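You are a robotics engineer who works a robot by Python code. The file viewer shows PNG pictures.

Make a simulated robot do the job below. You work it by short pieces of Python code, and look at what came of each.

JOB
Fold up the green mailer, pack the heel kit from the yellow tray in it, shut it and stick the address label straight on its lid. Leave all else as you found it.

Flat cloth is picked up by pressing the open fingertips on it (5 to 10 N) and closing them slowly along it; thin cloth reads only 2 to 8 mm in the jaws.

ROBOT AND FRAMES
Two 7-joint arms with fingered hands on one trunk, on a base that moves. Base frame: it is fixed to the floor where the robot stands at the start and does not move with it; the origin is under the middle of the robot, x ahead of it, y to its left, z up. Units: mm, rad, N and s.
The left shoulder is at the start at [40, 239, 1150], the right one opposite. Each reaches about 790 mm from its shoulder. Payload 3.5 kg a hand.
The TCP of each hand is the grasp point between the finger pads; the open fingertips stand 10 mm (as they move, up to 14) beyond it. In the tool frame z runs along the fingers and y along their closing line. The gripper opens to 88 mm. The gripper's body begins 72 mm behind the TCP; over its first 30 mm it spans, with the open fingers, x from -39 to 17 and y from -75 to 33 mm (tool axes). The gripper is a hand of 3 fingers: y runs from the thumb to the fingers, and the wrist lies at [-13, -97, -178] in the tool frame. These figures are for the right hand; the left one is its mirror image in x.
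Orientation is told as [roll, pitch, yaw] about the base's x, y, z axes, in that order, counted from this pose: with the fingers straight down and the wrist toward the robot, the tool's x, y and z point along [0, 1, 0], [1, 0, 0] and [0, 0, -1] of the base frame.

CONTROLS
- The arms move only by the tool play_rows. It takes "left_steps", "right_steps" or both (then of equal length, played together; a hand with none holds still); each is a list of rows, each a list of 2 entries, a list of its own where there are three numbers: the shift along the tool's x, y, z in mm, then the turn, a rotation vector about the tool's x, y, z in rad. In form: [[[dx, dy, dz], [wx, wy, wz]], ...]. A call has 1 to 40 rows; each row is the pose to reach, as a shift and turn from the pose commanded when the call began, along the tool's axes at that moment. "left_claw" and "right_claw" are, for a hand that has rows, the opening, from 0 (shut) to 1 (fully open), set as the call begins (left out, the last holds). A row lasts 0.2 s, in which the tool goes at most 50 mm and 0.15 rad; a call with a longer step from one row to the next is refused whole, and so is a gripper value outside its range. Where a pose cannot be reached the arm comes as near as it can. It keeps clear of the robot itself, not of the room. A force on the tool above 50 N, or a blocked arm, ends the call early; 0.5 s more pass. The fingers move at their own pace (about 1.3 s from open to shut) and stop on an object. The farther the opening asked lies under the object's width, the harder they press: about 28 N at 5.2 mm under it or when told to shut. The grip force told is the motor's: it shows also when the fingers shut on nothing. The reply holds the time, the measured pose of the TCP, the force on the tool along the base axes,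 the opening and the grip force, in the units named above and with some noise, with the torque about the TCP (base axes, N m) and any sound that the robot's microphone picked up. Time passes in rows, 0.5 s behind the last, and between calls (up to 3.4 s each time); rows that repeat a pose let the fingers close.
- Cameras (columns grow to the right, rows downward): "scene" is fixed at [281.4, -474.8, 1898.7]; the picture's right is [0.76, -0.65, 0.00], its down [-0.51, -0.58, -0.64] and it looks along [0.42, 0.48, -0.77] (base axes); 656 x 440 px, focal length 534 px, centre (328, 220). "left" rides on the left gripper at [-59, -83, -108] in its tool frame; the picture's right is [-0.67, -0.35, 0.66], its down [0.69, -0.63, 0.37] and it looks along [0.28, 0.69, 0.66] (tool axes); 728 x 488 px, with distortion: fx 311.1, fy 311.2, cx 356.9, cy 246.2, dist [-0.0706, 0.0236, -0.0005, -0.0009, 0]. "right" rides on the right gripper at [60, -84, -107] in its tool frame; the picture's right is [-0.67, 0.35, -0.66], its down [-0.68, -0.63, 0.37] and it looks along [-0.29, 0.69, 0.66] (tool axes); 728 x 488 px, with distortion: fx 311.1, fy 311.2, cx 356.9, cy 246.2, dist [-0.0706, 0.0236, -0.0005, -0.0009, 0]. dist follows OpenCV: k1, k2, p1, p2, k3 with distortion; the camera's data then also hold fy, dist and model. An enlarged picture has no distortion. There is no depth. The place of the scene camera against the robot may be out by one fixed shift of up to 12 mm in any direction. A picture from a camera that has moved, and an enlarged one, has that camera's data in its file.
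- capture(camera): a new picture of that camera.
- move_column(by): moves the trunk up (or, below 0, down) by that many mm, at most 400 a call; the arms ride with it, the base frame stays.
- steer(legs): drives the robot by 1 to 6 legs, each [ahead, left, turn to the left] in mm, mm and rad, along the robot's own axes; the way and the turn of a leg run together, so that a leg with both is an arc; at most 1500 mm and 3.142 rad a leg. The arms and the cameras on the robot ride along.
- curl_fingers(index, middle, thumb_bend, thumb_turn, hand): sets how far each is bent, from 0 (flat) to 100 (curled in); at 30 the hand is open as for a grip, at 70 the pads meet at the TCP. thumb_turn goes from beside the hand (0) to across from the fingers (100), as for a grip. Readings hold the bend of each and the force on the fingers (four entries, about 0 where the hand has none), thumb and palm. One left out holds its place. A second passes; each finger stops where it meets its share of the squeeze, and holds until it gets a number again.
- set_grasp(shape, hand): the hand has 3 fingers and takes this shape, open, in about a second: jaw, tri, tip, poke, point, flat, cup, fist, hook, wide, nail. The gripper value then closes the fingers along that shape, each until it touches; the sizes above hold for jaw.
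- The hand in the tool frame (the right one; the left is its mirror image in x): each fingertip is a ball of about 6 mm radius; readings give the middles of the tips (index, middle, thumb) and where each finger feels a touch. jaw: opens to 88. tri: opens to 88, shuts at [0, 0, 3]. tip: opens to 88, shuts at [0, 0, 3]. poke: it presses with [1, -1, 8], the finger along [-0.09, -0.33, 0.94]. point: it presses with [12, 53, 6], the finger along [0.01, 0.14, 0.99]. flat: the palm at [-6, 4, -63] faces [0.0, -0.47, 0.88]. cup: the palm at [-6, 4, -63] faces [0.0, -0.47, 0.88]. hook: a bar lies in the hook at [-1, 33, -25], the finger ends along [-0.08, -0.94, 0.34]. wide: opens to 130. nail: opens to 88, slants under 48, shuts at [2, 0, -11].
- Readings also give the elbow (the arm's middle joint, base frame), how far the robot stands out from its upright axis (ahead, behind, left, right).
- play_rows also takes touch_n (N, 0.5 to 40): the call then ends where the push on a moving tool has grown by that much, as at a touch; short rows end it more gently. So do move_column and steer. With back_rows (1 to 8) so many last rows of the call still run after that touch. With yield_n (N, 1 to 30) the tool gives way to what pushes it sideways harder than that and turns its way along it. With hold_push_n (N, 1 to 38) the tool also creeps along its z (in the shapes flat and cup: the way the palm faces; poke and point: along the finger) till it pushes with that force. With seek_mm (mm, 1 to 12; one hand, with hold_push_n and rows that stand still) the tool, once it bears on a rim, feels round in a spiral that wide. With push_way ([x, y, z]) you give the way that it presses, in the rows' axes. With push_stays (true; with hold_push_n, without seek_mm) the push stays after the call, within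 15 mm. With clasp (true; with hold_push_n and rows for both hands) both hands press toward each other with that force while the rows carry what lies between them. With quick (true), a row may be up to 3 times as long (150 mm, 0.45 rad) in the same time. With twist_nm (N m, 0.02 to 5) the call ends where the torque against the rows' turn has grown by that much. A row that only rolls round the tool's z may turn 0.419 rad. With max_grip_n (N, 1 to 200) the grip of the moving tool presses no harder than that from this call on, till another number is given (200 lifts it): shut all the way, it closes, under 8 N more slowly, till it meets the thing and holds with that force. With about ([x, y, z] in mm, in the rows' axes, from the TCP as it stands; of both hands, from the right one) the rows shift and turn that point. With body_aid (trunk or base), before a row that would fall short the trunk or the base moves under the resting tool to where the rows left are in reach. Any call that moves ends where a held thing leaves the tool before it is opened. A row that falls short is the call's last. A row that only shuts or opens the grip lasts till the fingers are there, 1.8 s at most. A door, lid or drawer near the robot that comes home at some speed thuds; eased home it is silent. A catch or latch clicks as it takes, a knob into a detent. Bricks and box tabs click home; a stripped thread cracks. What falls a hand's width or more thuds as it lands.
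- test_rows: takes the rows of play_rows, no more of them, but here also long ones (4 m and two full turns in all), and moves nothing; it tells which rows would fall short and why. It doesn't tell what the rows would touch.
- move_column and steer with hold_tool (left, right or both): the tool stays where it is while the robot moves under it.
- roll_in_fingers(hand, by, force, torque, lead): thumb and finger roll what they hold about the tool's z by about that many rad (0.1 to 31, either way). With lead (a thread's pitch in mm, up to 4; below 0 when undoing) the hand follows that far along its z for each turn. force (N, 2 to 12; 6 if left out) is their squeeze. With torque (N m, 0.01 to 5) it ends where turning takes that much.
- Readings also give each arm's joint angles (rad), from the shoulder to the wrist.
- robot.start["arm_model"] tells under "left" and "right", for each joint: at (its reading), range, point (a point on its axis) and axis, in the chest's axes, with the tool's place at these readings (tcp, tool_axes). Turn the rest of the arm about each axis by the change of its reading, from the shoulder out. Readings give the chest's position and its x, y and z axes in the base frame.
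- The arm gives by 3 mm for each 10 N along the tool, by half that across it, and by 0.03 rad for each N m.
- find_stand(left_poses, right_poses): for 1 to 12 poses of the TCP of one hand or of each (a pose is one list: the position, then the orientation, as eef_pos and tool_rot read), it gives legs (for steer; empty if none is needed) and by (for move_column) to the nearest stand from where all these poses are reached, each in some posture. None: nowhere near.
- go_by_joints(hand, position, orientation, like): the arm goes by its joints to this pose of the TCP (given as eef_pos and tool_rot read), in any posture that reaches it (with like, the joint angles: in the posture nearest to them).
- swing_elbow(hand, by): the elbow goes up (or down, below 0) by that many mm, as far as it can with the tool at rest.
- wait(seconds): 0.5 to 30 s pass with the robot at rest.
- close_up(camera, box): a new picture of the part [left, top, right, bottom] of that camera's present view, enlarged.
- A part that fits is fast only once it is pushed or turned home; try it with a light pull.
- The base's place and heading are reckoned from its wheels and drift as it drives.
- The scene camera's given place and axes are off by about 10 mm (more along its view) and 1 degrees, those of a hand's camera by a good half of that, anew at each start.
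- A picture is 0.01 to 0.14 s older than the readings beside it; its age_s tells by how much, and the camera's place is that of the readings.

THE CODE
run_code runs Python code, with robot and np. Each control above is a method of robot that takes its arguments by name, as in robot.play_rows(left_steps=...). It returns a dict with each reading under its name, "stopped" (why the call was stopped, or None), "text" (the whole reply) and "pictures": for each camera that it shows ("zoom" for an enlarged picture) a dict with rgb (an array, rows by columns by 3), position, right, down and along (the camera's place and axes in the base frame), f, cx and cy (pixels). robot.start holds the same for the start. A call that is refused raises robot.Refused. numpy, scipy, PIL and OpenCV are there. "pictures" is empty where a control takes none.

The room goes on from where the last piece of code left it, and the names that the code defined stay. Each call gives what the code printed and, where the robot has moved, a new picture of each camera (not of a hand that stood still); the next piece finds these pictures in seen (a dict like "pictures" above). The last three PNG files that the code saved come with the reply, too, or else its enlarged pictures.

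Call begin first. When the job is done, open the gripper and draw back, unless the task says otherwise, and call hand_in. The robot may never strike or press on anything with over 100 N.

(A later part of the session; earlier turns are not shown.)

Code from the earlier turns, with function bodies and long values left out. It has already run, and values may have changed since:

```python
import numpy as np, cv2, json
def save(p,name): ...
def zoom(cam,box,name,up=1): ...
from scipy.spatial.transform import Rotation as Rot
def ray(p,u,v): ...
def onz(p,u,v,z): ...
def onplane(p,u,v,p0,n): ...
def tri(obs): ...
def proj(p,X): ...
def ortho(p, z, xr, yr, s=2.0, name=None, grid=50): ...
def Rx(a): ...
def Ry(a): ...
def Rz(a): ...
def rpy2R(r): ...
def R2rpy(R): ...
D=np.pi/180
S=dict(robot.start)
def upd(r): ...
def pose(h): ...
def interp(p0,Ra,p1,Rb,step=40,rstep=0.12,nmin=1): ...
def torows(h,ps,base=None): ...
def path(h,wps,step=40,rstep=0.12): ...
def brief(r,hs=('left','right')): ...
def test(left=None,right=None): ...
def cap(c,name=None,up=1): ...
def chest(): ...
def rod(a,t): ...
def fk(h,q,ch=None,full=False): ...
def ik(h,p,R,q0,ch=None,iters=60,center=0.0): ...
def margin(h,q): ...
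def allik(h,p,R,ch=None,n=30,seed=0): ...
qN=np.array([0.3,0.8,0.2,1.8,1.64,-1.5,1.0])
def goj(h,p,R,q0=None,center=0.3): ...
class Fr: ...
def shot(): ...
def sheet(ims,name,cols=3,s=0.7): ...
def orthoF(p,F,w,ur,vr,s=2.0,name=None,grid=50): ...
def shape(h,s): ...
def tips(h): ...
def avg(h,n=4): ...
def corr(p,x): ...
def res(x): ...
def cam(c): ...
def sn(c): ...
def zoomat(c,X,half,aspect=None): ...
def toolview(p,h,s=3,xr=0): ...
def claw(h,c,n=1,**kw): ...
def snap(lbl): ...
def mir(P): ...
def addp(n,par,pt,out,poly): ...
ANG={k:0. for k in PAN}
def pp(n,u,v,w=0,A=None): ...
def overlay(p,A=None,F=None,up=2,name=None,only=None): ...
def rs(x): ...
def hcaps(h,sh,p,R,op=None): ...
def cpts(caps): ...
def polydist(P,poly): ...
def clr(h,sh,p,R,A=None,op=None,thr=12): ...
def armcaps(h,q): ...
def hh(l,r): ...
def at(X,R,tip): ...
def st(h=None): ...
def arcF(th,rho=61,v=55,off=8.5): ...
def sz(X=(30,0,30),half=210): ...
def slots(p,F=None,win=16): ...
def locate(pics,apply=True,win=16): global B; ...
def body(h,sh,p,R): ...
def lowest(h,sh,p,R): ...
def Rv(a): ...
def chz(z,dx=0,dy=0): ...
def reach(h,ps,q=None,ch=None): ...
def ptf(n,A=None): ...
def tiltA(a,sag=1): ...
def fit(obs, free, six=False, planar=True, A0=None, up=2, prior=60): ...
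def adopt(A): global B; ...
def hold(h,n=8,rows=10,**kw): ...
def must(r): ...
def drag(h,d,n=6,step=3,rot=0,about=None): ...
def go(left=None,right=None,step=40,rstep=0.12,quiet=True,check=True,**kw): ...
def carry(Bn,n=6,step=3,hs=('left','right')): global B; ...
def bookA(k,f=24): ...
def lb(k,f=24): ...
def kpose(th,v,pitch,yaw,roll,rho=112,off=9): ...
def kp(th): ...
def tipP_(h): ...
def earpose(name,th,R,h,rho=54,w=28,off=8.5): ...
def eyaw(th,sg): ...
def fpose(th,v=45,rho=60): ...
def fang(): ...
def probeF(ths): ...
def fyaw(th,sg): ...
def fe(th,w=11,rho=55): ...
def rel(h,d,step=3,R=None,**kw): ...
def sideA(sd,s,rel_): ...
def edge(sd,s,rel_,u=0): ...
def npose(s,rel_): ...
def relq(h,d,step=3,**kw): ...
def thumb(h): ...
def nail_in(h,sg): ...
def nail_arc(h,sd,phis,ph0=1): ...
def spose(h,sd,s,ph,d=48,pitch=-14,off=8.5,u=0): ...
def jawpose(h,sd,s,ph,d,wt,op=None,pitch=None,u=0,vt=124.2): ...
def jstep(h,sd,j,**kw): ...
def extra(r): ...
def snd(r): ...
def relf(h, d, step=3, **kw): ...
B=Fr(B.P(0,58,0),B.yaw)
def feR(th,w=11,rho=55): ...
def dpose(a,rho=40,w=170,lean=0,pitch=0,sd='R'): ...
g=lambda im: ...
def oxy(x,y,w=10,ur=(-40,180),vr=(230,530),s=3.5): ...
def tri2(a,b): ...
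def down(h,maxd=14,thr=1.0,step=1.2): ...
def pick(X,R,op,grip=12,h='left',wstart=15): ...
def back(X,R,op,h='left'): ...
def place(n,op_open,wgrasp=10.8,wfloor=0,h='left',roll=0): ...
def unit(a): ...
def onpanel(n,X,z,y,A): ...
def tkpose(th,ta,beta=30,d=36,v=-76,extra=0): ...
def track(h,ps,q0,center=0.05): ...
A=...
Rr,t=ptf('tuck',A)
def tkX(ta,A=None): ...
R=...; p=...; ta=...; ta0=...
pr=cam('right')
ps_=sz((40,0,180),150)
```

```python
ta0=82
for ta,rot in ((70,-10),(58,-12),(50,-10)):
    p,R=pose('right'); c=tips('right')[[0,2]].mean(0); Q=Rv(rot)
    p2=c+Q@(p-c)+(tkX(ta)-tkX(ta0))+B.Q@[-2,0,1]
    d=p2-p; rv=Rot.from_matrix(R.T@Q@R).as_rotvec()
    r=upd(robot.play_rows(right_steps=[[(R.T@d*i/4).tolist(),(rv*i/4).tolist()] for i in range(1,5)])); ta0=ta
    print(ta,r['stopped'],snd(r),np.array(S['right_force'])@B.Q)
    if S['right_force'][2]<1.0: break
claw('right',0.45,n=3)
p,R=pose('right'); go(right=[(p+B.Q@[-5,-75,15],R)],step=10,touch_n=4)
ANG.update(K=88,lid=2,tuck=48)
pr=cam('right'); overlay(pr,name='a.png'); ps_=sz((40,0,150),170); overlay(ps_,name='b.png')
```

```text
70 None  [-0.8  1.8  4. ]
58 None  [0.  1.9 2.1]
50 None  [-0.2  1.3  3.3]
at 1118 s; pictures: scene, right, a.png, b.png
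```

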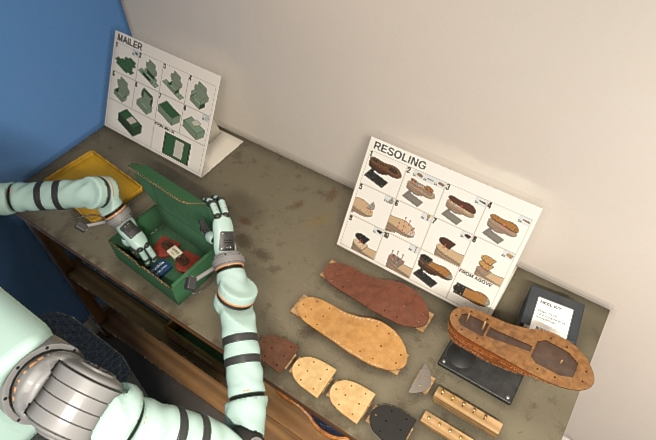

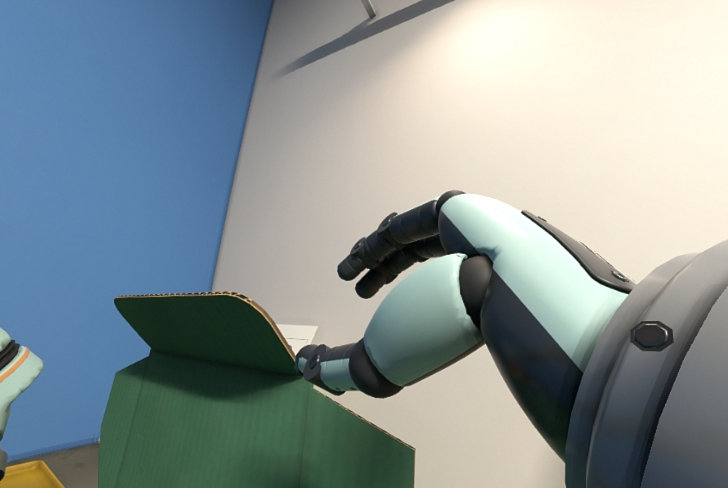

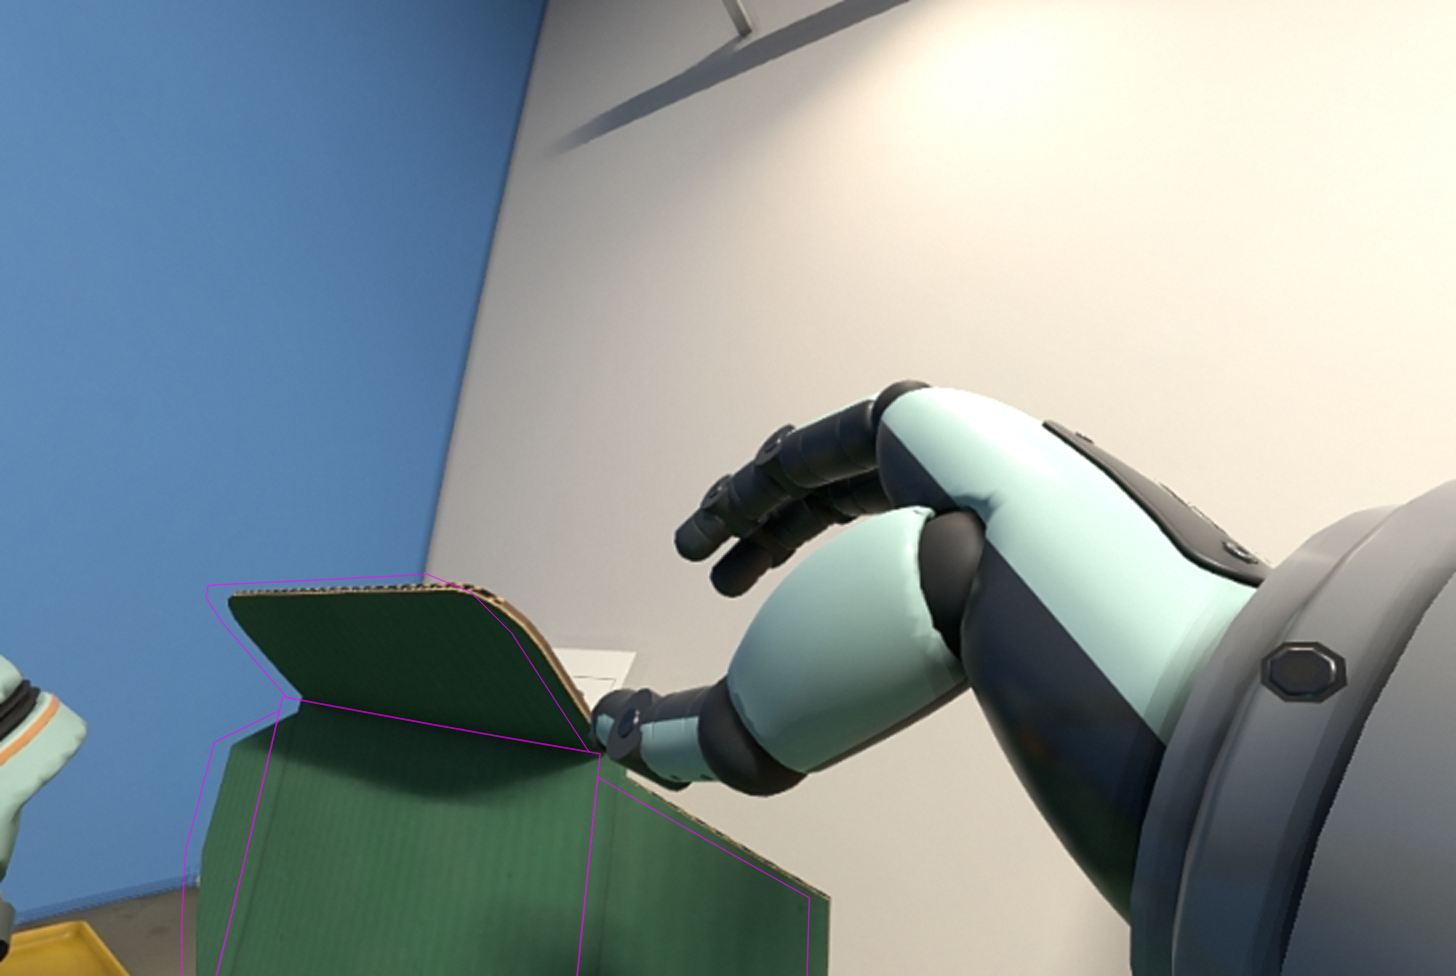

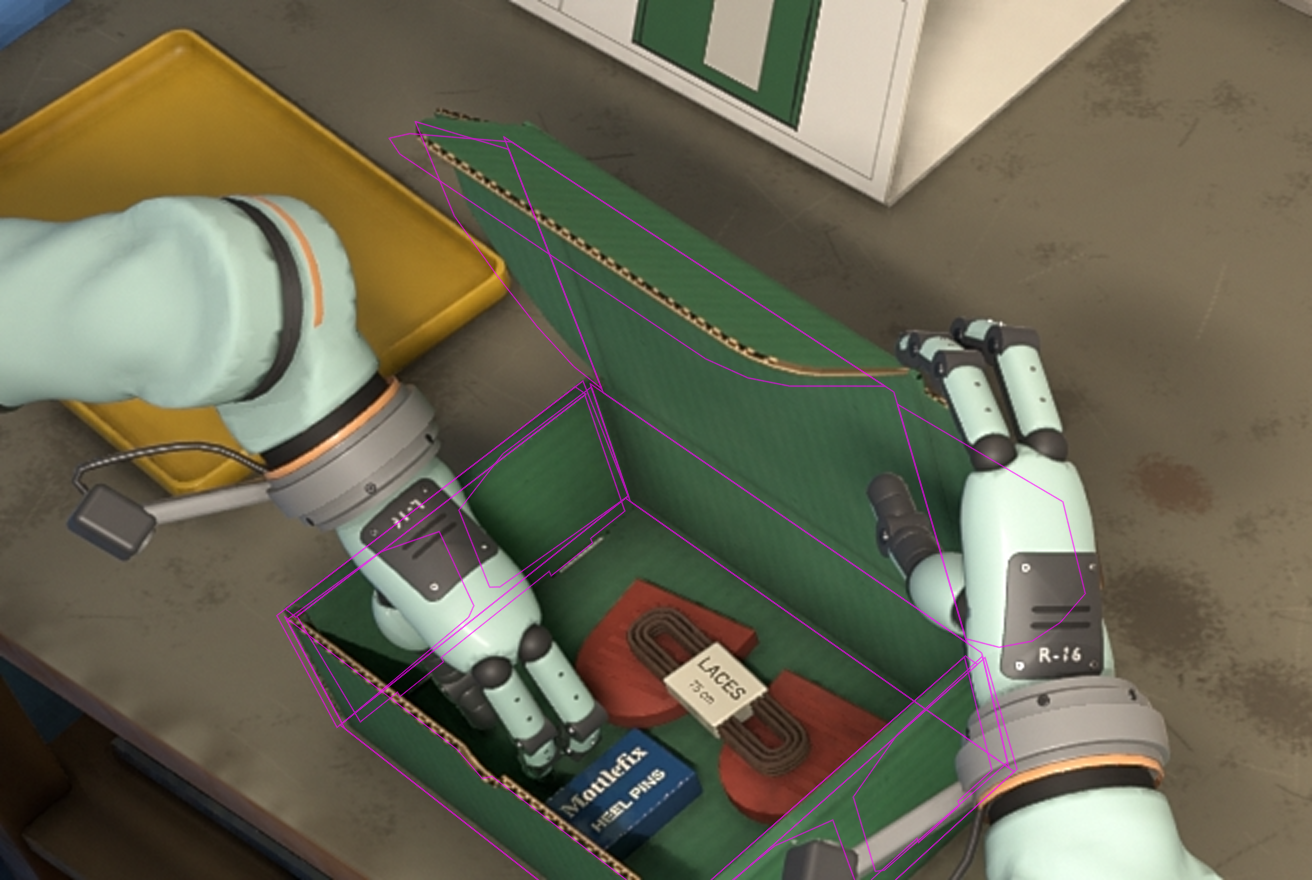

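```python
A=fit([(pr,'lid',(290.5,104.5),(299,706)),(pr,'dL',(262,168),(233,745)),(pr,'dR',(262,-168),(829,897)),(ps_,'dL',(262,168),(438,112)),(ps_,'lid',(290.5,104.5),(528,126)),(ps_,'lid',(290.5,-104.5),(918,374)),(pr,'tuck',(358.5,-80),(462,585)),(ps_,'tuck',(358.5,-80),(752,351)),(ps_,'F',(-147,112.5),(292,618)),(ps_,'K',(74,109),(626,500))],['K','lid','tuck','dR','dL'])
adopt(A)
def dfpose(h,a,th,s=72,rho=52,pitch=-35,yaw=None,off=8.0):
    sd='L' if h=='left' else 'R'; sg=1 if sd=='L' else -1
    A={**ANG,'d'+sd:a,'lid':th}
    if yaw is None: yaw=98-0.12*max(a,0)
    R=B.R(0,pitch,-sg*yaw)
    return at(pp('d'+sd,146.5+s,sg*(104.5+rho),-off,A=A),R,tipP_(h)),R
DP=[(-28,0),(-10,1),(10,6),(30,10),(50,10),(70,7),(85,4),(98,2)]
q=np.array(qN); Lc=hcaps('left','jaw',*pose('left'),op=0.25)
for a,th in DP:
    p,R=dfpose('right',a,th); q,ep,er=ik('right',p,R,q,center=.2)
    print(a,B.inv(p),clr('right','point',p,R,A={**ANG,'dR':a,'lid':th},thr=10),lowest('right','point',p,R),round(ep,1),q.round(2))
print(S['right_joint angles'])
```

```text
base [ 2.1 -1.8  1.1] {'K': 74.4, 'lid': 18.7, 'tuck': 45.1, 'dR': -8.8, 'dL': 0.6} res [1.6 1.  0.1 0.1 1.5 2.4 3.5 7.1 1.3 4.9]
[477.3 384.2 804.3] 13.2 {'F': 90, 'K': 74, 'lid': 19, 'tuck': 45, 'eFL': 88, 'eKL': 88, 'SL': 90, 'TL': 90, 'IL': 90, 'dL': 1, 'eFR': 90, 'eKR': 90, 'SR': 90, 'TR': 90, 'IR': 90, 'dR': -9}
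-28 [ 160.1 -188.4   98.9] {'dR': ('i1', -7.0)} ('m1', 113.1) 2.5 [ 1.3  0.3  0.6  0.2  1.7 -2.1 -1.1]
-10 [ 144.9 -196.   103.5] {'dR': ('i1', -3.7)} ('m1', 117.6) 7.3 [ 1.3  0.3  0.8  0.1  1.5 -2.1 -1.2]
10 [ 120.4 -199.2  109.2] {'dR': ('i2', -0.5)} ('m1', 123.4) 26.8 [ 1.3  0.3  0.8  0.1  1.5 -2.2 -1.1]
30 [  95.8 -196.2  111.6] {'dR': ('i2', -0.5)} ('m1', 125.7) 48.4 [ 1.3  0.3  0.8  0.1  1.5 -2.2 -1.1]
50 [  78.5 -187.3  113.1] {'dR': ('i2', -0.5)} ('m1', 127.2) 65.2 [ 1.3  0.3  0.7  0.1  1.6 -2.1 -1.1]
70 [  69.3 -173.5  116.1] {'dR': ('i2', -0.5)} ('m1', 130.3) 77.1 [ 1.3  0.3  0.7  0.1  1.6 -2.1 -1.1]
85 [  67.2 -161.1  118.8] {'dR': ('i2', -0.5)} ('m1', 133.0) 83.0 [ 1.3  0.3  0.6  0.1  1.6 -2.  -1.2]
98 [  67.4 -149.5  120.4] {'dR': ('i2', -0.5)} ('m1', 134.5) 86.4 [ 1.3  0.2  0.6  0.1  1.6 -2.  -1.2]
[0.428, 0.7, -0.466, 2.023, -0.248, 0.108, 1.618]
at 1118 s; pictures: none, as the robot has not moved
```

```python
ANG.update(K=86,lid=1)
p,R=pose('right')
go(right=[(p+B.Q@[0,-60,0],R),(B.P(20,-250,220),B.R(25,0,45)),(B.P(10,-240,170),B.R(0,-15,80))],step=25)
print(S['right_joint angles'])
pr=cam('right'); overlay(pr,name='a.png'); ps_=sz((40,0,120),170); overlay(ps_,name='b.png')
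```

```text
[1.587, 1.403, -1.667, 1.986, -0.773, 0.583, 1.866]
at 1123 s; pictures: scene, right, a.png, b.png
```

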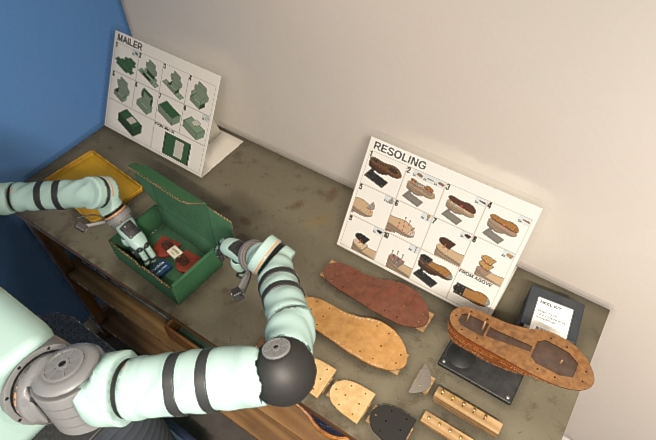

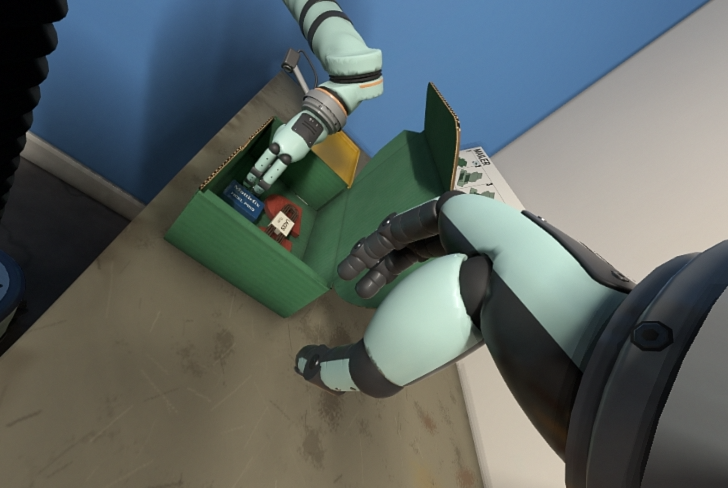

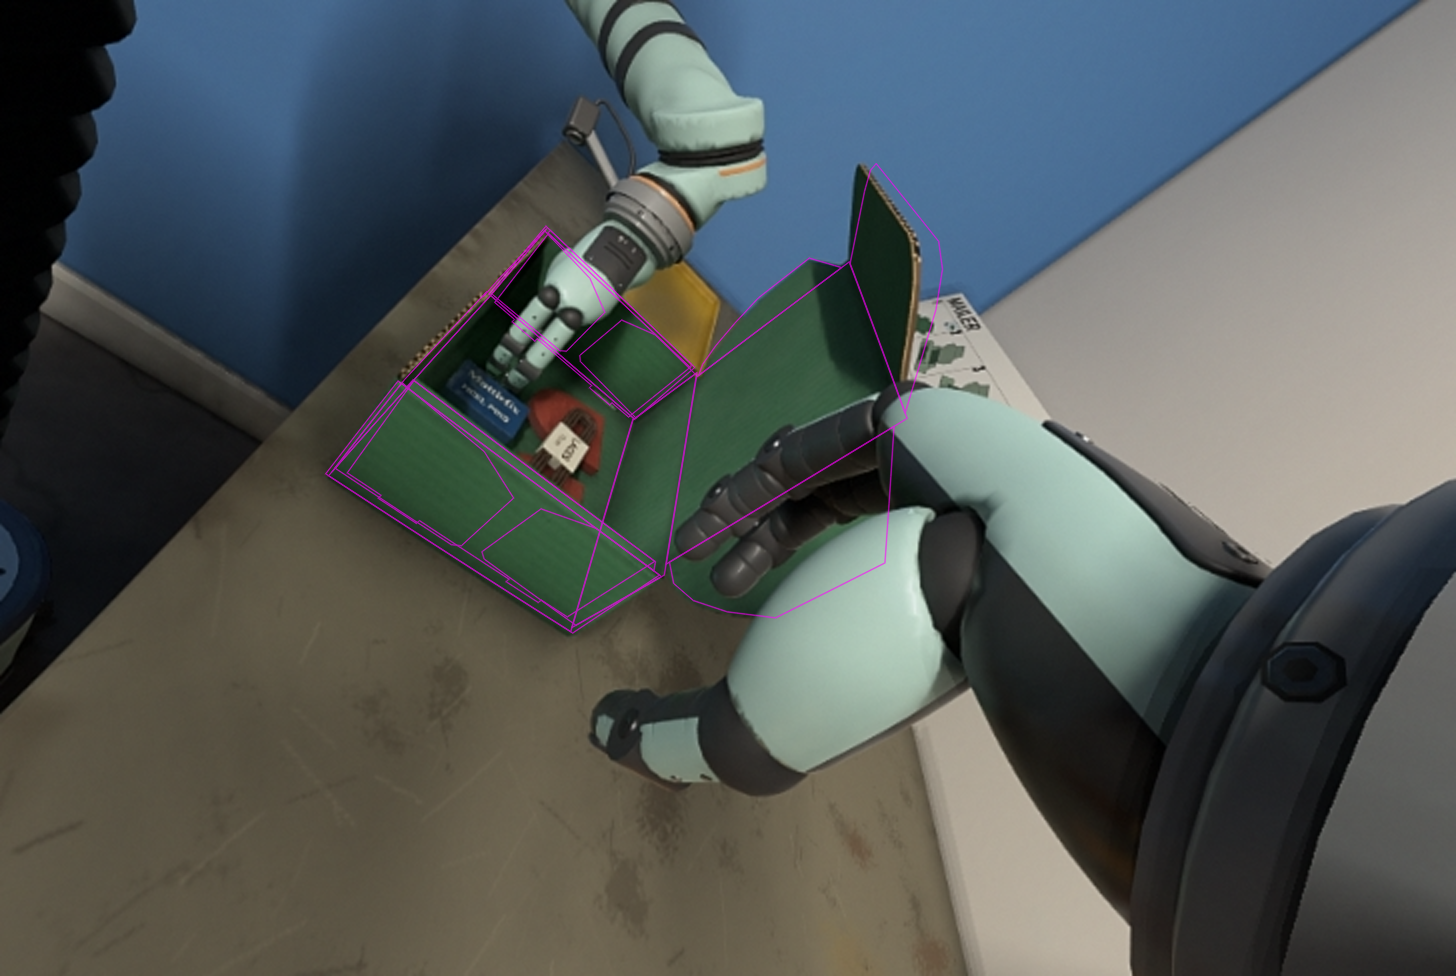

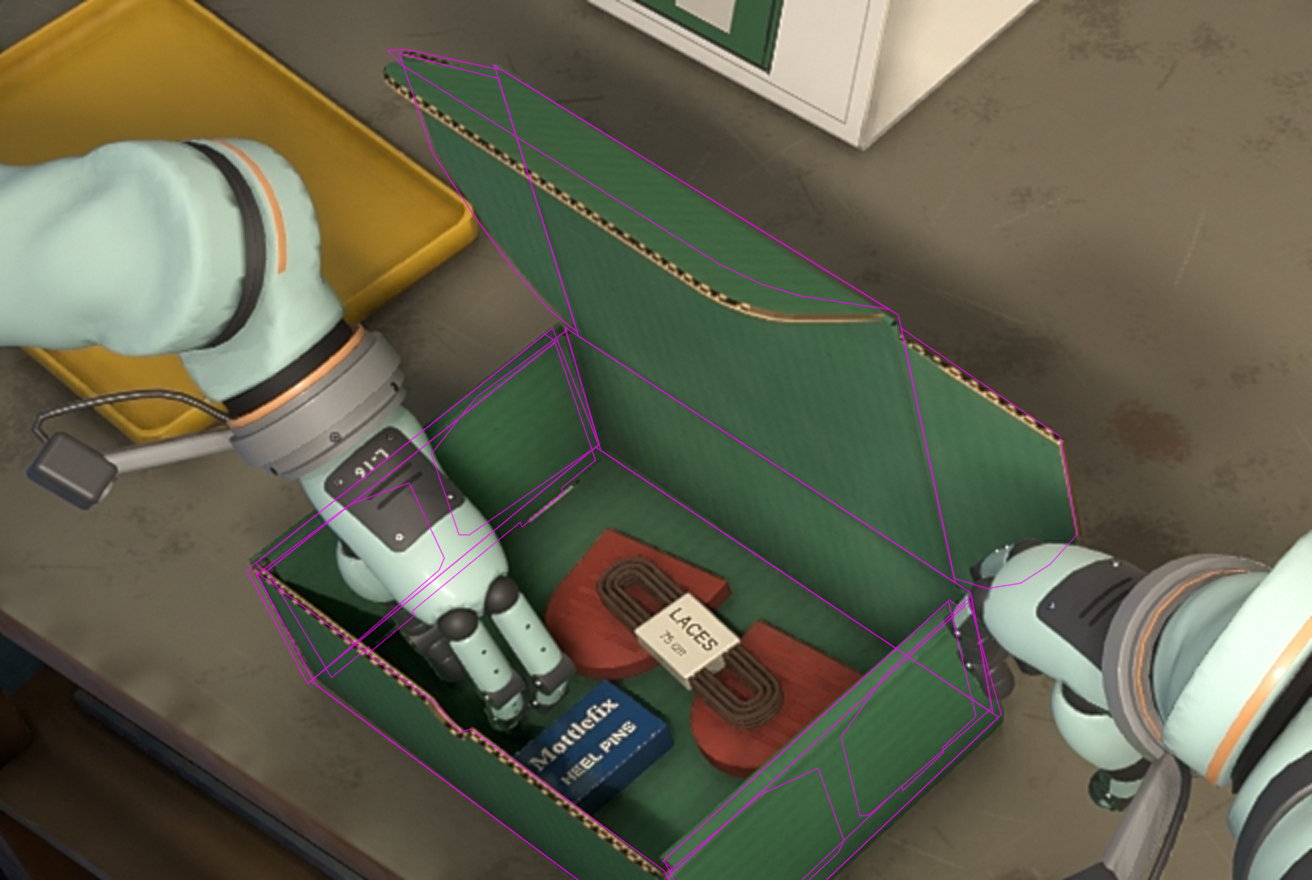

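```python
ANG['tuck']=54
def dppose(h,a,th,gam,s=98,rho=46,piv=0):
    sd='L' if h=='left' else 'R'; sg=1 if sd=='L' else -1
    A={**ANG,'d'+sd:a,'lid':th}; g=(gam-piv)*D
    return onpanel('d'+sd,(146.5+s,sg*(104.5+rho),0),[-np.cos(g),-sg*np.sin(g),0],[0,0,1.],A)
for h in ('right','left'):
  sd='L' if h=='left' else 'R'
  for gam in (25,35,45):
    q=np.array(qN)
    for a,th,op in ((65,1,0.35),(92,1,0.02),(92,28,0.02),(90,52,0.02),(90,52,0.25)):
        p,R=dppose(h,a,th,gam); q,ep,er=ik(h,p,R,q,center=.2)
        c=clr(h,'jaw',p,R,A={**ANG,'d'+sd:a,'lid':th},op=op,thr=15); c.pop('d'+sd,None)
        print(h,gam,a,th,B.inv(p),c,body(h,'jaw',p,R),round(ep,1),q.round(2))
for h in ('right','left'):
  for pitch,y0 in((-15,85),(-25,80)):
    q=np.array(qN); sd='L' if h=='left' else 'R'
    for a,th in DP[::2]+DP[-1:]:
        p,R=dfpose(h,a,th,pitch=pitch,yaw=y0); R=Rv(-12*max(0,1-max(a,0)/60))@R
        A={**ANG,'d'+sd:a,'lid':th}; p=at(pp('d'+sd,146.5+72,(1 if sd=='L' else -1)*156.5,-8,A=A),R,tipP_(h))
        q,ep,er=ik(h,p,R,q,center=.2); print(h,pitch,a,clr(h,'point',p,R,A=A,thr=8),round(ep,1),q.round(2))
```

```text
right 25 65 1 [  42.6 -123.9  172.4] {} ('cam', 250) 0.0 [ 1.   0.7 -0.6  1.8  1.9 -1.6 -0.6]
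right 25 92 1 [  38.3 -102.9  172.6] {'tuck': ('palm', 7.8)} ('cam', 191) 0.0 [ 1.1  0.7 -0.8  1.9  1.5 -1.4  0.1]
right 25 92 28 [  -2.8 -102.9  143.2] {'tuck': ('palm', 7.8)} ('wrist', 102) 0.0 [ 0.8  0.7 -0.9  2.3  0.7 -1.4  0.1]
right 25 90 52 [ -24.6 -104.5  103.7] {'tuck': ('palm', 8.4)} ('wrist', 43) 0.0 [ 0.5  0.6 -1.1  2.3 -0.1 -1.1 -0.1]
right 25 90 52 [ -24.6 -104.5  103.7] {'tuck': ('palm', 8.4)} ('wrist', 43) 0.0 [ 0.5  0.6 -1.   2.3 -0.1 -1.  -0.1]
right 35 65 1 [  42.6 -123.9  172.4] {} ('cam', 238) 0.0 [ 0.9  0.6 -0.5  1.9  1.8 -1.5 -0.7]
right 35 92 1 [  38.3 -102.9  172.6] {} ('cam', 178) 0.0 [ 1.   0.7 -0.8  2.1  1.3 -1.4  0.1]
right 35 92 28 [  -2.8 -102.9  143.2] {} ('wrist', 82) 0.0 [ 0.7  0.6 -0.9  2.3  0.5 -1.3 -0. ]
right 35 90 52 [ -24.6 -104.5  103.7] {} ('wrist', 34) 0.0 [ 0.4  0.6 -1.   2.2 -0.4 -0.9 -0.1]
right 35 90 52 [ -24.6 -104.5  103.7] {} ('wrist', 34) 0.0 [ 0.4  0.6 -1.   2.2 -0.4 -0.8 -0.2]
right 45 65 1 [  42.6 -123.9  172.4] {} ('wrist', 223) 0.0 [ 0.8  0.6 -0.5  2.   1.6 -1.4 -0.8]
right 45 92 1 [  38.3 -102.9  172.6] {} ('wrist', 159) 0.0 [ 0.9  0.6 -0.7  2.1  1.1 -1.5  0. ]
right 45 92 28 [  -2.8 -102.9  143.2] {} ('wrist', 67) 0.0 [ 0.5  0.5 -0.9  2.3  0.2 -1.2 -0.2]
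right 45 90 52 [ -24.6 -104.5  103.7] {'F': ('palm', 13.1), 'eFR': ('t0', 14.7), 'SR': ('t0', 11.7), 'TR': ('t0', 11.6)} ('wrist', 31) 0.0 [ 0.3  0.5 -1.   2.1 -0.8 -0.6 -0.1]
right 45 90 52 [ -24.6 -104.5  103.7] {'F': ('palm', 13.1), 'SR': ('t0', 12.3), 'TR': ('t0', 12.4)} ('wrist', 31) 0.0 [ 0.2  0.5 -1.   2.1 -0.8 -0.6 -0.1]
left 25 65 1 [ 42.6 123.9 172.4] {} ('palm', 290) 0.0 [ 0.8  1.  -0.4  1.7  2.4 -1.8 -0.9]
left 25 92 1 [ 38.3 102.9 172.6] {'tuck': ('palm', 7.8)} ('cam', 249) 0.0 [ 0.8  1.1 -0.5  2.   1.9 -1.4 -0.5]
left 25 92 28 [ -2.8 102.9 143.2] {'tuck': ('palm', 7.8)} ('wrist', 176) 0.0 [ 0.3  1.  -0.3  2.3  1.3 -1.  -0.7]
left 25 90 52 [-24.6 104.5 103.7] {'tuck': ('palm', 8.4)} ('wrist', 137) 0.0 [-0.1  0.9 -0.3  2.3  0.8 -0.4 -1.2]
left 25 90 52 [-24.6 104.5 103.7] {'tuck': ('palm', 8.4)} ('wrist', 137) 0.0 [-0.1  0.9 -0.3  2.3  0.7 -0.4 -1.2]
left 35 65 1 [ 42.6 123.9 172.4] {} ('palm', 282) 0.0 [ 0.7  0.9 -0.2  1.8  2.2 -1.7 -1.1]
left 35 92 1 [ 38.3 102.9 172.6] {} ('cam', 237) 0.0 [ 0.7  1.  -0.3  2.1  1.7 -1.3 -0.5]
left 35 92 28 [ -2.8 102.9 143.2] {} ('wrist', 160) 0.0 [ 0.1  0.9 -0.2  2.4  1.1 -0.9 -0.9]
left 35 90 52 [-24.6 104.5 103.7] {} ('wrist', 132) 0.0 [-0.1  0.9 -0.4  2.2  0.7 -0.1 -1.4]
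left 35 90 52 [-24.6 104.5 103.7] {} ('wrist', 132) 0.0 [-0.1  0.9 -0.4  2.2  0.6 -0.1 -1.3]
left 45 65 1 [ 42.6 123.9 172.4] {} ('palm', 276) 0.0 [ 0.6  0.8 -0.1  1.9  2.2 -1.6 -1.2]
left 45 92 1 [ 38.3 102.9 172.6] {} ('wrist', 220) 0.0 [ 0.5  0.9 -0.2  2.2  1.5 -1.3 -0.6]
left 45 92 28 [ -2.8 102.9 143.2] {} ('wrist', 149) 0.0 [ 0.   0.8 -0.2  2.4  1.  -0.8 -1.1]
left 45 90 52 [-24.6 104.5 103.7] {'F': ('palm', 13.1), 'eFL': ('t0', 14.7), 'SL': ('t0', 11.7), 'TL': ('t0', 11.6)} ('wrist', 130) 0.0 [-0.1  0.8 -0.4  2.2  0.5  0.1 -1.6]
left 45 90 52 [-24.6 104.5 103.7] {'F': ('palm', 13.1), 'SL': ('t0', 12.3), 'TL': ('t0', 12.4)} ('wrist', 130) 0.0 [-0.1  0.8 -0.4  2.2  0.4  0.1 -1.4]
right -15 -28 {'dR': ('i0', -2.2)} 0.0 [ 1.   0.5 -0.3  1.1  2.1 -1.9 -0.3]
right -15 10 {'dR': ('i2', -0.5)} 0.0 [ 0.9  0.6 -0.3  1.4  2.1 -1.8 -0.2]
right -15 50 {'dR': ('i2', -0.5)} 0.0 [ 0.7  0.7 -0.4  1.7  2.  -1.6 -0.3]
right -15 85 {'dR': ('i2', -0.5)} 0.0 [ 0.8  0.7 -0.5  1.8  1.9 -1.5 -0.2]
right -15 98 {'dR': ('i2', -0.5)} 0.0 [ 0.8  0.7 -0.5  1.8  1.9 -1.4 -0.2]
right -25 -28 {'dR': ('i1', -4.7)} 0.0 [ 0.8  0.4 -0.1  1.2  2.  -1.8 -0.3]
right -25 10 {'dR': ('i2', -0.5)} 0.0 [ 0.7  0.5 -0.2  1.5  2.1 -1.7 -0.3]
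right -25 50 {'dR': ('i2', -0.5)} 0.0 [ 0.6  0.6 -0.2  1.8  1.9 -1.5 -0.4]
right -25 85 {'dR': ('i2', -0.5)} 0.0 [ 0.6  0.6 -0.3  1.8  1.9 -1.4 -0.3]
right -25 98 {'dR': ('i2', -0.5)} 0.0 [ 0.6  0.6 -0.3  1.8  1.8 -1.4 -0.3]
left -15 -28 {'dL': ('i0', -2.2)} 0.0 [ 1.1  0.6 -0.1  0.6  2.3 -2.4 -0.5]
left -15 10 {'dL': ('i2', -0.5)} 0.0 [ 0.9  0.8 -0.2  1.   2.5 -2.2 -0.5]
left -15 50 {'dL': ('i2', -0.5)} 0.0 [ 0.7  0.9 -0.2  1.4  2.4 -1.9 -0.6]
left -15 85 {'dL': ('i2', -0.5)} 0.0 [ 0.6  0.9 -0.2  1.5  2.4 -1.8 -0.5]
left -15 98 {'dL': ('i2', -0.5)} 0.0 [ 0.7  0.9 -0.2  1.5  2.4 -1.8 -0.5]
left -25 -28 {'dL': ('i1', -4.7)} 0.0 [ 1.   0.6  0.1  0.7  2.3 -2.2 -0.5]
left -25 10 {'dL': ('i2', -0.5)} 0.0 [ 0.8  0.7 -0.   1.1  2.5 -2.1 -0.5]
left -25 50 {'dL': ('i2', -0.5)} 0.0 [ 0.6  0.8  0.   1.4  2.4 -1.9 -0.6]
left -25 85 {'dL': ('i2', -0.5)} 0.0 [ 0.5  0.8  0.   1.5  2.4 -1.8 -0.6]
left -25 98 {'dL': ('i2', -0.5)} 0.0 [ 0.5  0.7 -0.   1.6  2.3 -1.8 -0.6]
at 1123 s; pictures: none, as the robot has not moved
```

```python
R=B.R(0,-15,85)
go(right=[(B.P(0,-340,250),R)],step=35)
shape('right','point')
q,ep,er=ik('right',B.P(10,-340,250),R,qN,center=.3); q0=np.array(S['right_joint angles'])
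for t in np.linspace(0,1,7):
    p_,R_=fk('right',q0+(q-q0)*t); print(B.inv(p_),clr('right','point',p_,R_,thr=60),lowest('right','point',p_,R_))
print(q0,q.round(2))
```

```text
right point [[11.9, 56.9, -2.5], [-8.0, -7.1, -41.7], [15.0, 28.2, -22.5]] [25.0, 96.0, 100.0, 66.0]
[  -2.8 -340.6  251.9] {} ('i2', 263.1)
[  79.2 -274.1  329.6] {} ('cam', 323.1)
[ 151.8 -276.9  380.3] {} ('cam', 337.4)
[ 189.5 -312.5  361.9] {} ('cam', 339.8)
[ 167.7 -331.8  300.4] {} ('m1', 317.1)
[  95.1 -330.8  255.7] {} ('i2', 264.9)
[  10. -340.  250.] {} ('i2', 261.2)
[ 1.6  1.7 -1.6  1.9 -0.8  1.1  1.5] [ 0.7  1.1 -0.1  1.8  2.5 -1.8 -0.2]
at 1126 s; pictures: scene, right
```

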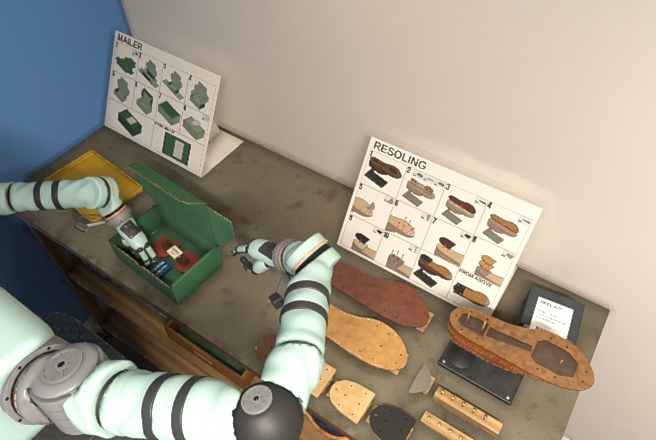

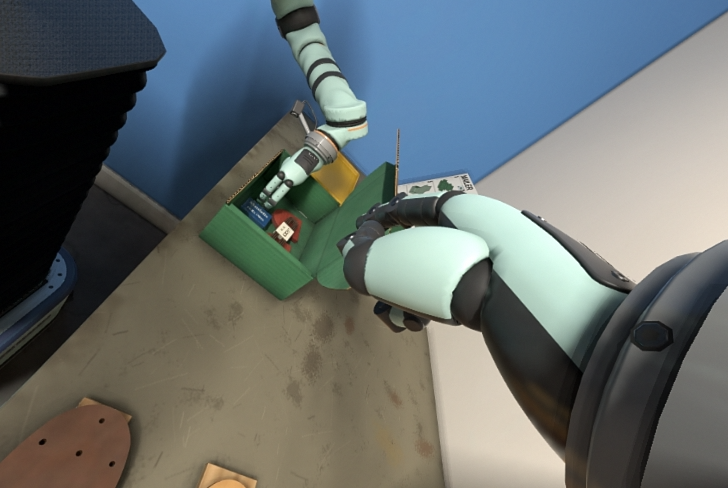

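```python
goj('right',B.P(10,-340,250),B.R(0,-15,85),q0=np.array([0.9,1.1,-0.5,1.8,2.1,-1.4,-0.2]),center=0)
def dfpose(h,a,th,s=72,rho=52,pitch=-15,yaw=85,off=7.5):
    sd='L' if h=='left' else 'R'; sg=1 if sd=='L' else -1
    A={**ANG,'d'+sd:a,'lid':th}
    R=Rv(-12*max(0,1-max(a,0)/60))@B.R(0,pitch,-sg*yaw)
    return at(pp('d'+sd,146.5+s,sg*(104.5+rho),-off,A=A),R,np.array(S[h+'_fingertips'][0])),R
p,R=dfpose('right',-9,1); p=p+B.Q@[18,0,0]
go(right=[(p+B.Q@[0,-60,30],R)],step=30); go(right=[(p,R)],step=10,touch_n=3); st()
for a,th in ((-9,1),(10,7),(30,13),(50,13),(70,10),(84,8)):
    go(right=[dfpose('right',a,th)],step=5,touch_n=6); print(a,np.array(S['right_force'])@B.Q,S['right_finger forces'],B.inv(tips('right')[0]))
A_={**ANG,'dR':84,'lid':8}
pr=cam('right'); overlay(pr,A=A_,name='a.png'); ps_=sz((40,0,120),170); overlay(ps_,A=A_,name='b.png')
```

```text
like [0.74, 1.3, -0.31, 1.8, 2.61, -1.54, -0.44] 0.0 0.0
t=1129.7 stopped=None
 right: p=[ 565.5   55.8 1055.2] rpy=[  0.2 -15.1  98.1] F=[ 0.4  0.1 -0.3] open=0.2 grip=0.1 ff=[0.0, 0.0, 0.1, 0.0, 0.1, 0.0]
[0.735, 1.306, -0.312, 1.801, 2.611, -1.534, -0.449] [384.1, -260.0, 1122.6]
left B: [-40.2  51.6   6.5] rpy [ -0.1  -0.4 -88.3] tips [[-44.8, 34.4, 4.3], [-31.0, 34.6, 3.0], [-40.9, 69.2, 5.0]] F [ 0.6  0.2 16.7] ff [3.2, 0.1, 0.1, 0.0, 13.1, 0.1]
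right B: [ 121.1 -206.4  128. ] rpy [ 12.3 -13.8  81.8] tips [[116.6, -154.6, 143.1], [136.0, -225.6, 169.6], [114.6, -186.5, 159.2]] F [ 0.4  1.  -0.1] ff [0.1, 0.1, 0.0, 0.0, 0.1, 0.1]
-9 [-0.  -0.5  0. ] [0.0, 0.0, 0.0, 0.0, 0.0, 0.0] [  97.8 -153.3  144.2]
10 [-0.1  0.8  1.2] [0.9, 0.0, 0.0, 0.1, 0.0, 0.0] [  74.8 -158.   144. ]
30 [ 2.1  0.  -0.6] [2.1, 0.0, 0.0, 0.0, 0.0, 0.1] [  47.9 -155.1  141.4]
50 [ 1.2 -3.5  1.2] [3.0, 0.1, 0.0, 0.0, 0.1, 0.0] [  33.2 -144.5  136.2]
70 [ 2.  -2.8 -0.4] [2.5, 0.0, 0.0, 0.0, 0.0, 0.1] [  25.  -127.5  138. ]
84 [ 1.  -1.9 -0.1] [1.8, 0.0, 0.0, 0.0, 0.0, 0.0] [  23.5 -116.2  142.4]
at 1143 s; pictures: scene, right, a.png, b.png
```

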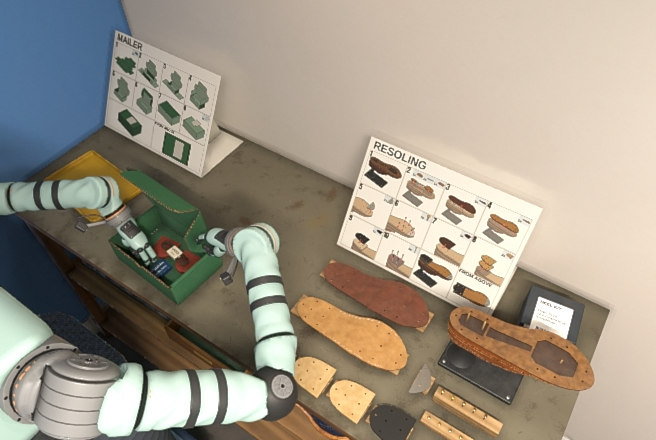

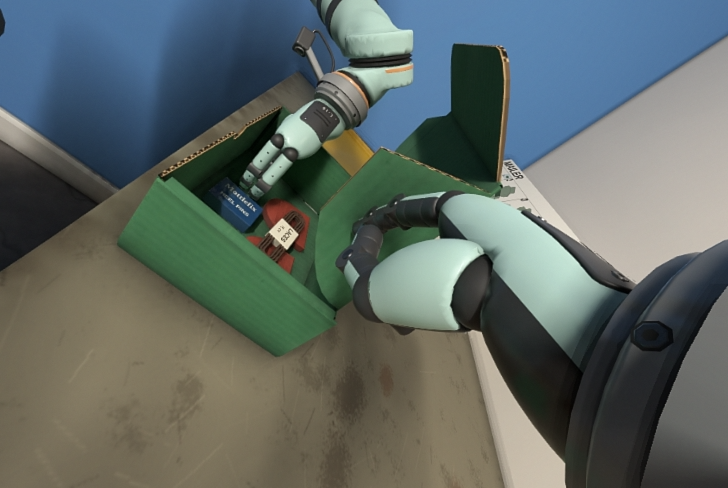

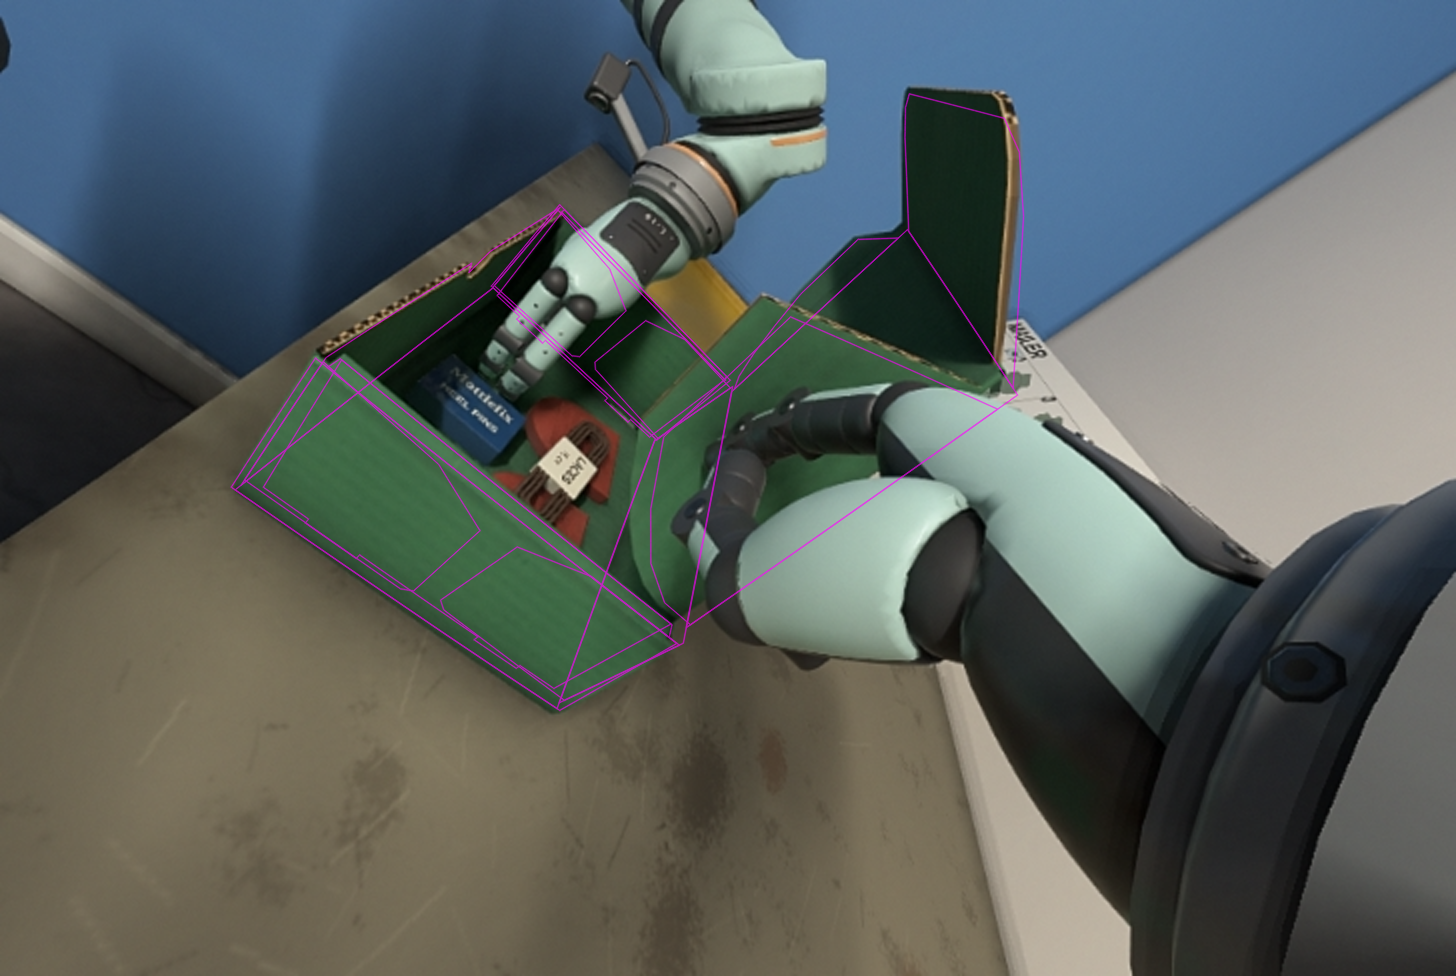

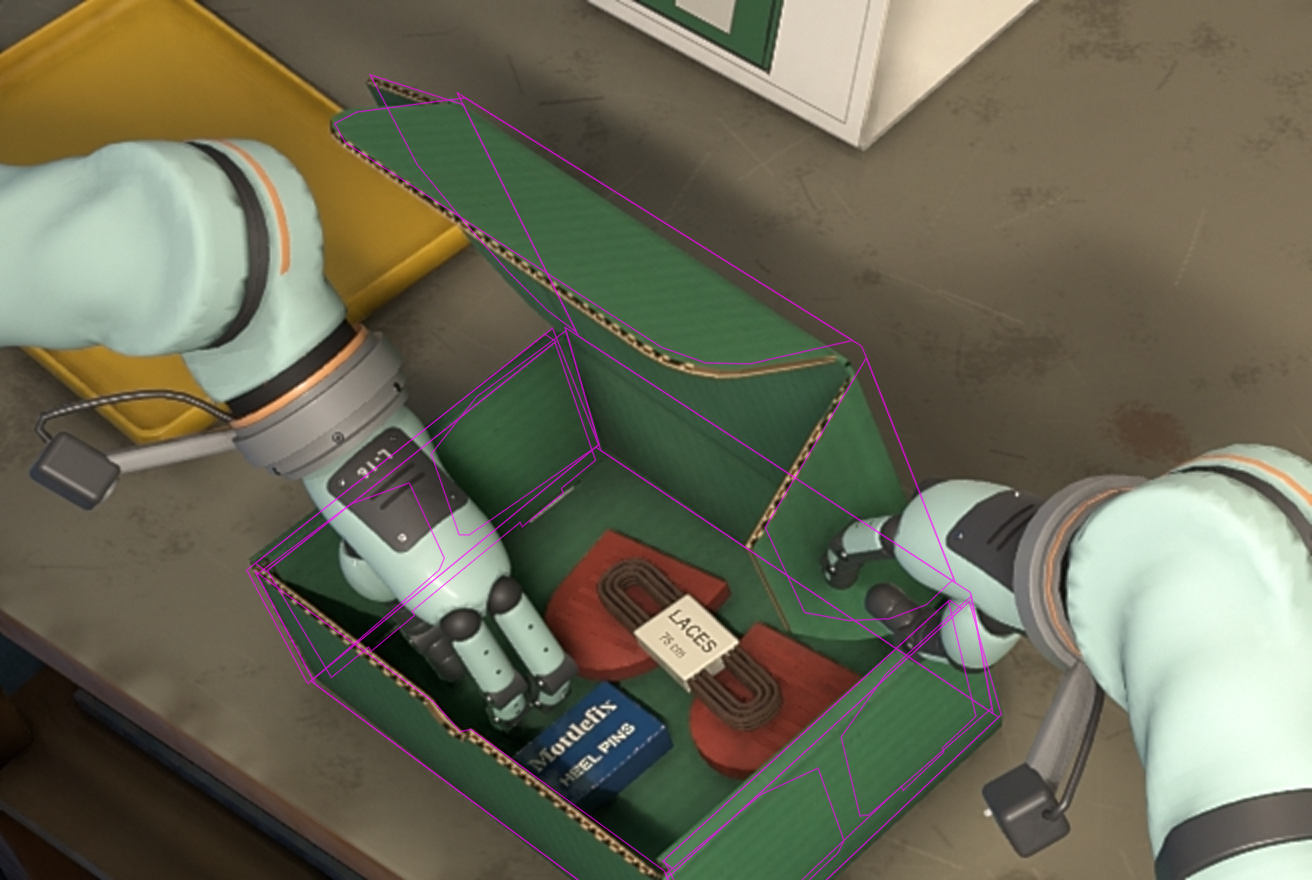

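```python
go(right=[dfpose('right',94,5)],step=5,touch_n=6); print(np.array(S['right_force'])@B.Q,S['right_finger forces'])
go(right=[dfpose('right',75,4),dfpose('right',52,3)],step=6)
p,R=pose('right'); go(right=[(p+B.Q@[-10,-40,10],R)],step=12)
ANG.update(dR=63,K=88,lid=2)
pr=cam('right'); overlay(pr,name='a.png'); ps_=sz((40,0,120),170); overlay(ps_,name='b.png')
```

```text
[ 0.3 -2.6 -1.1] [2.4, 0.1, 0.0, 0.0, 0.0, 0.1]
at 1147 s; pictures: scene, right, a.png, b.png
```

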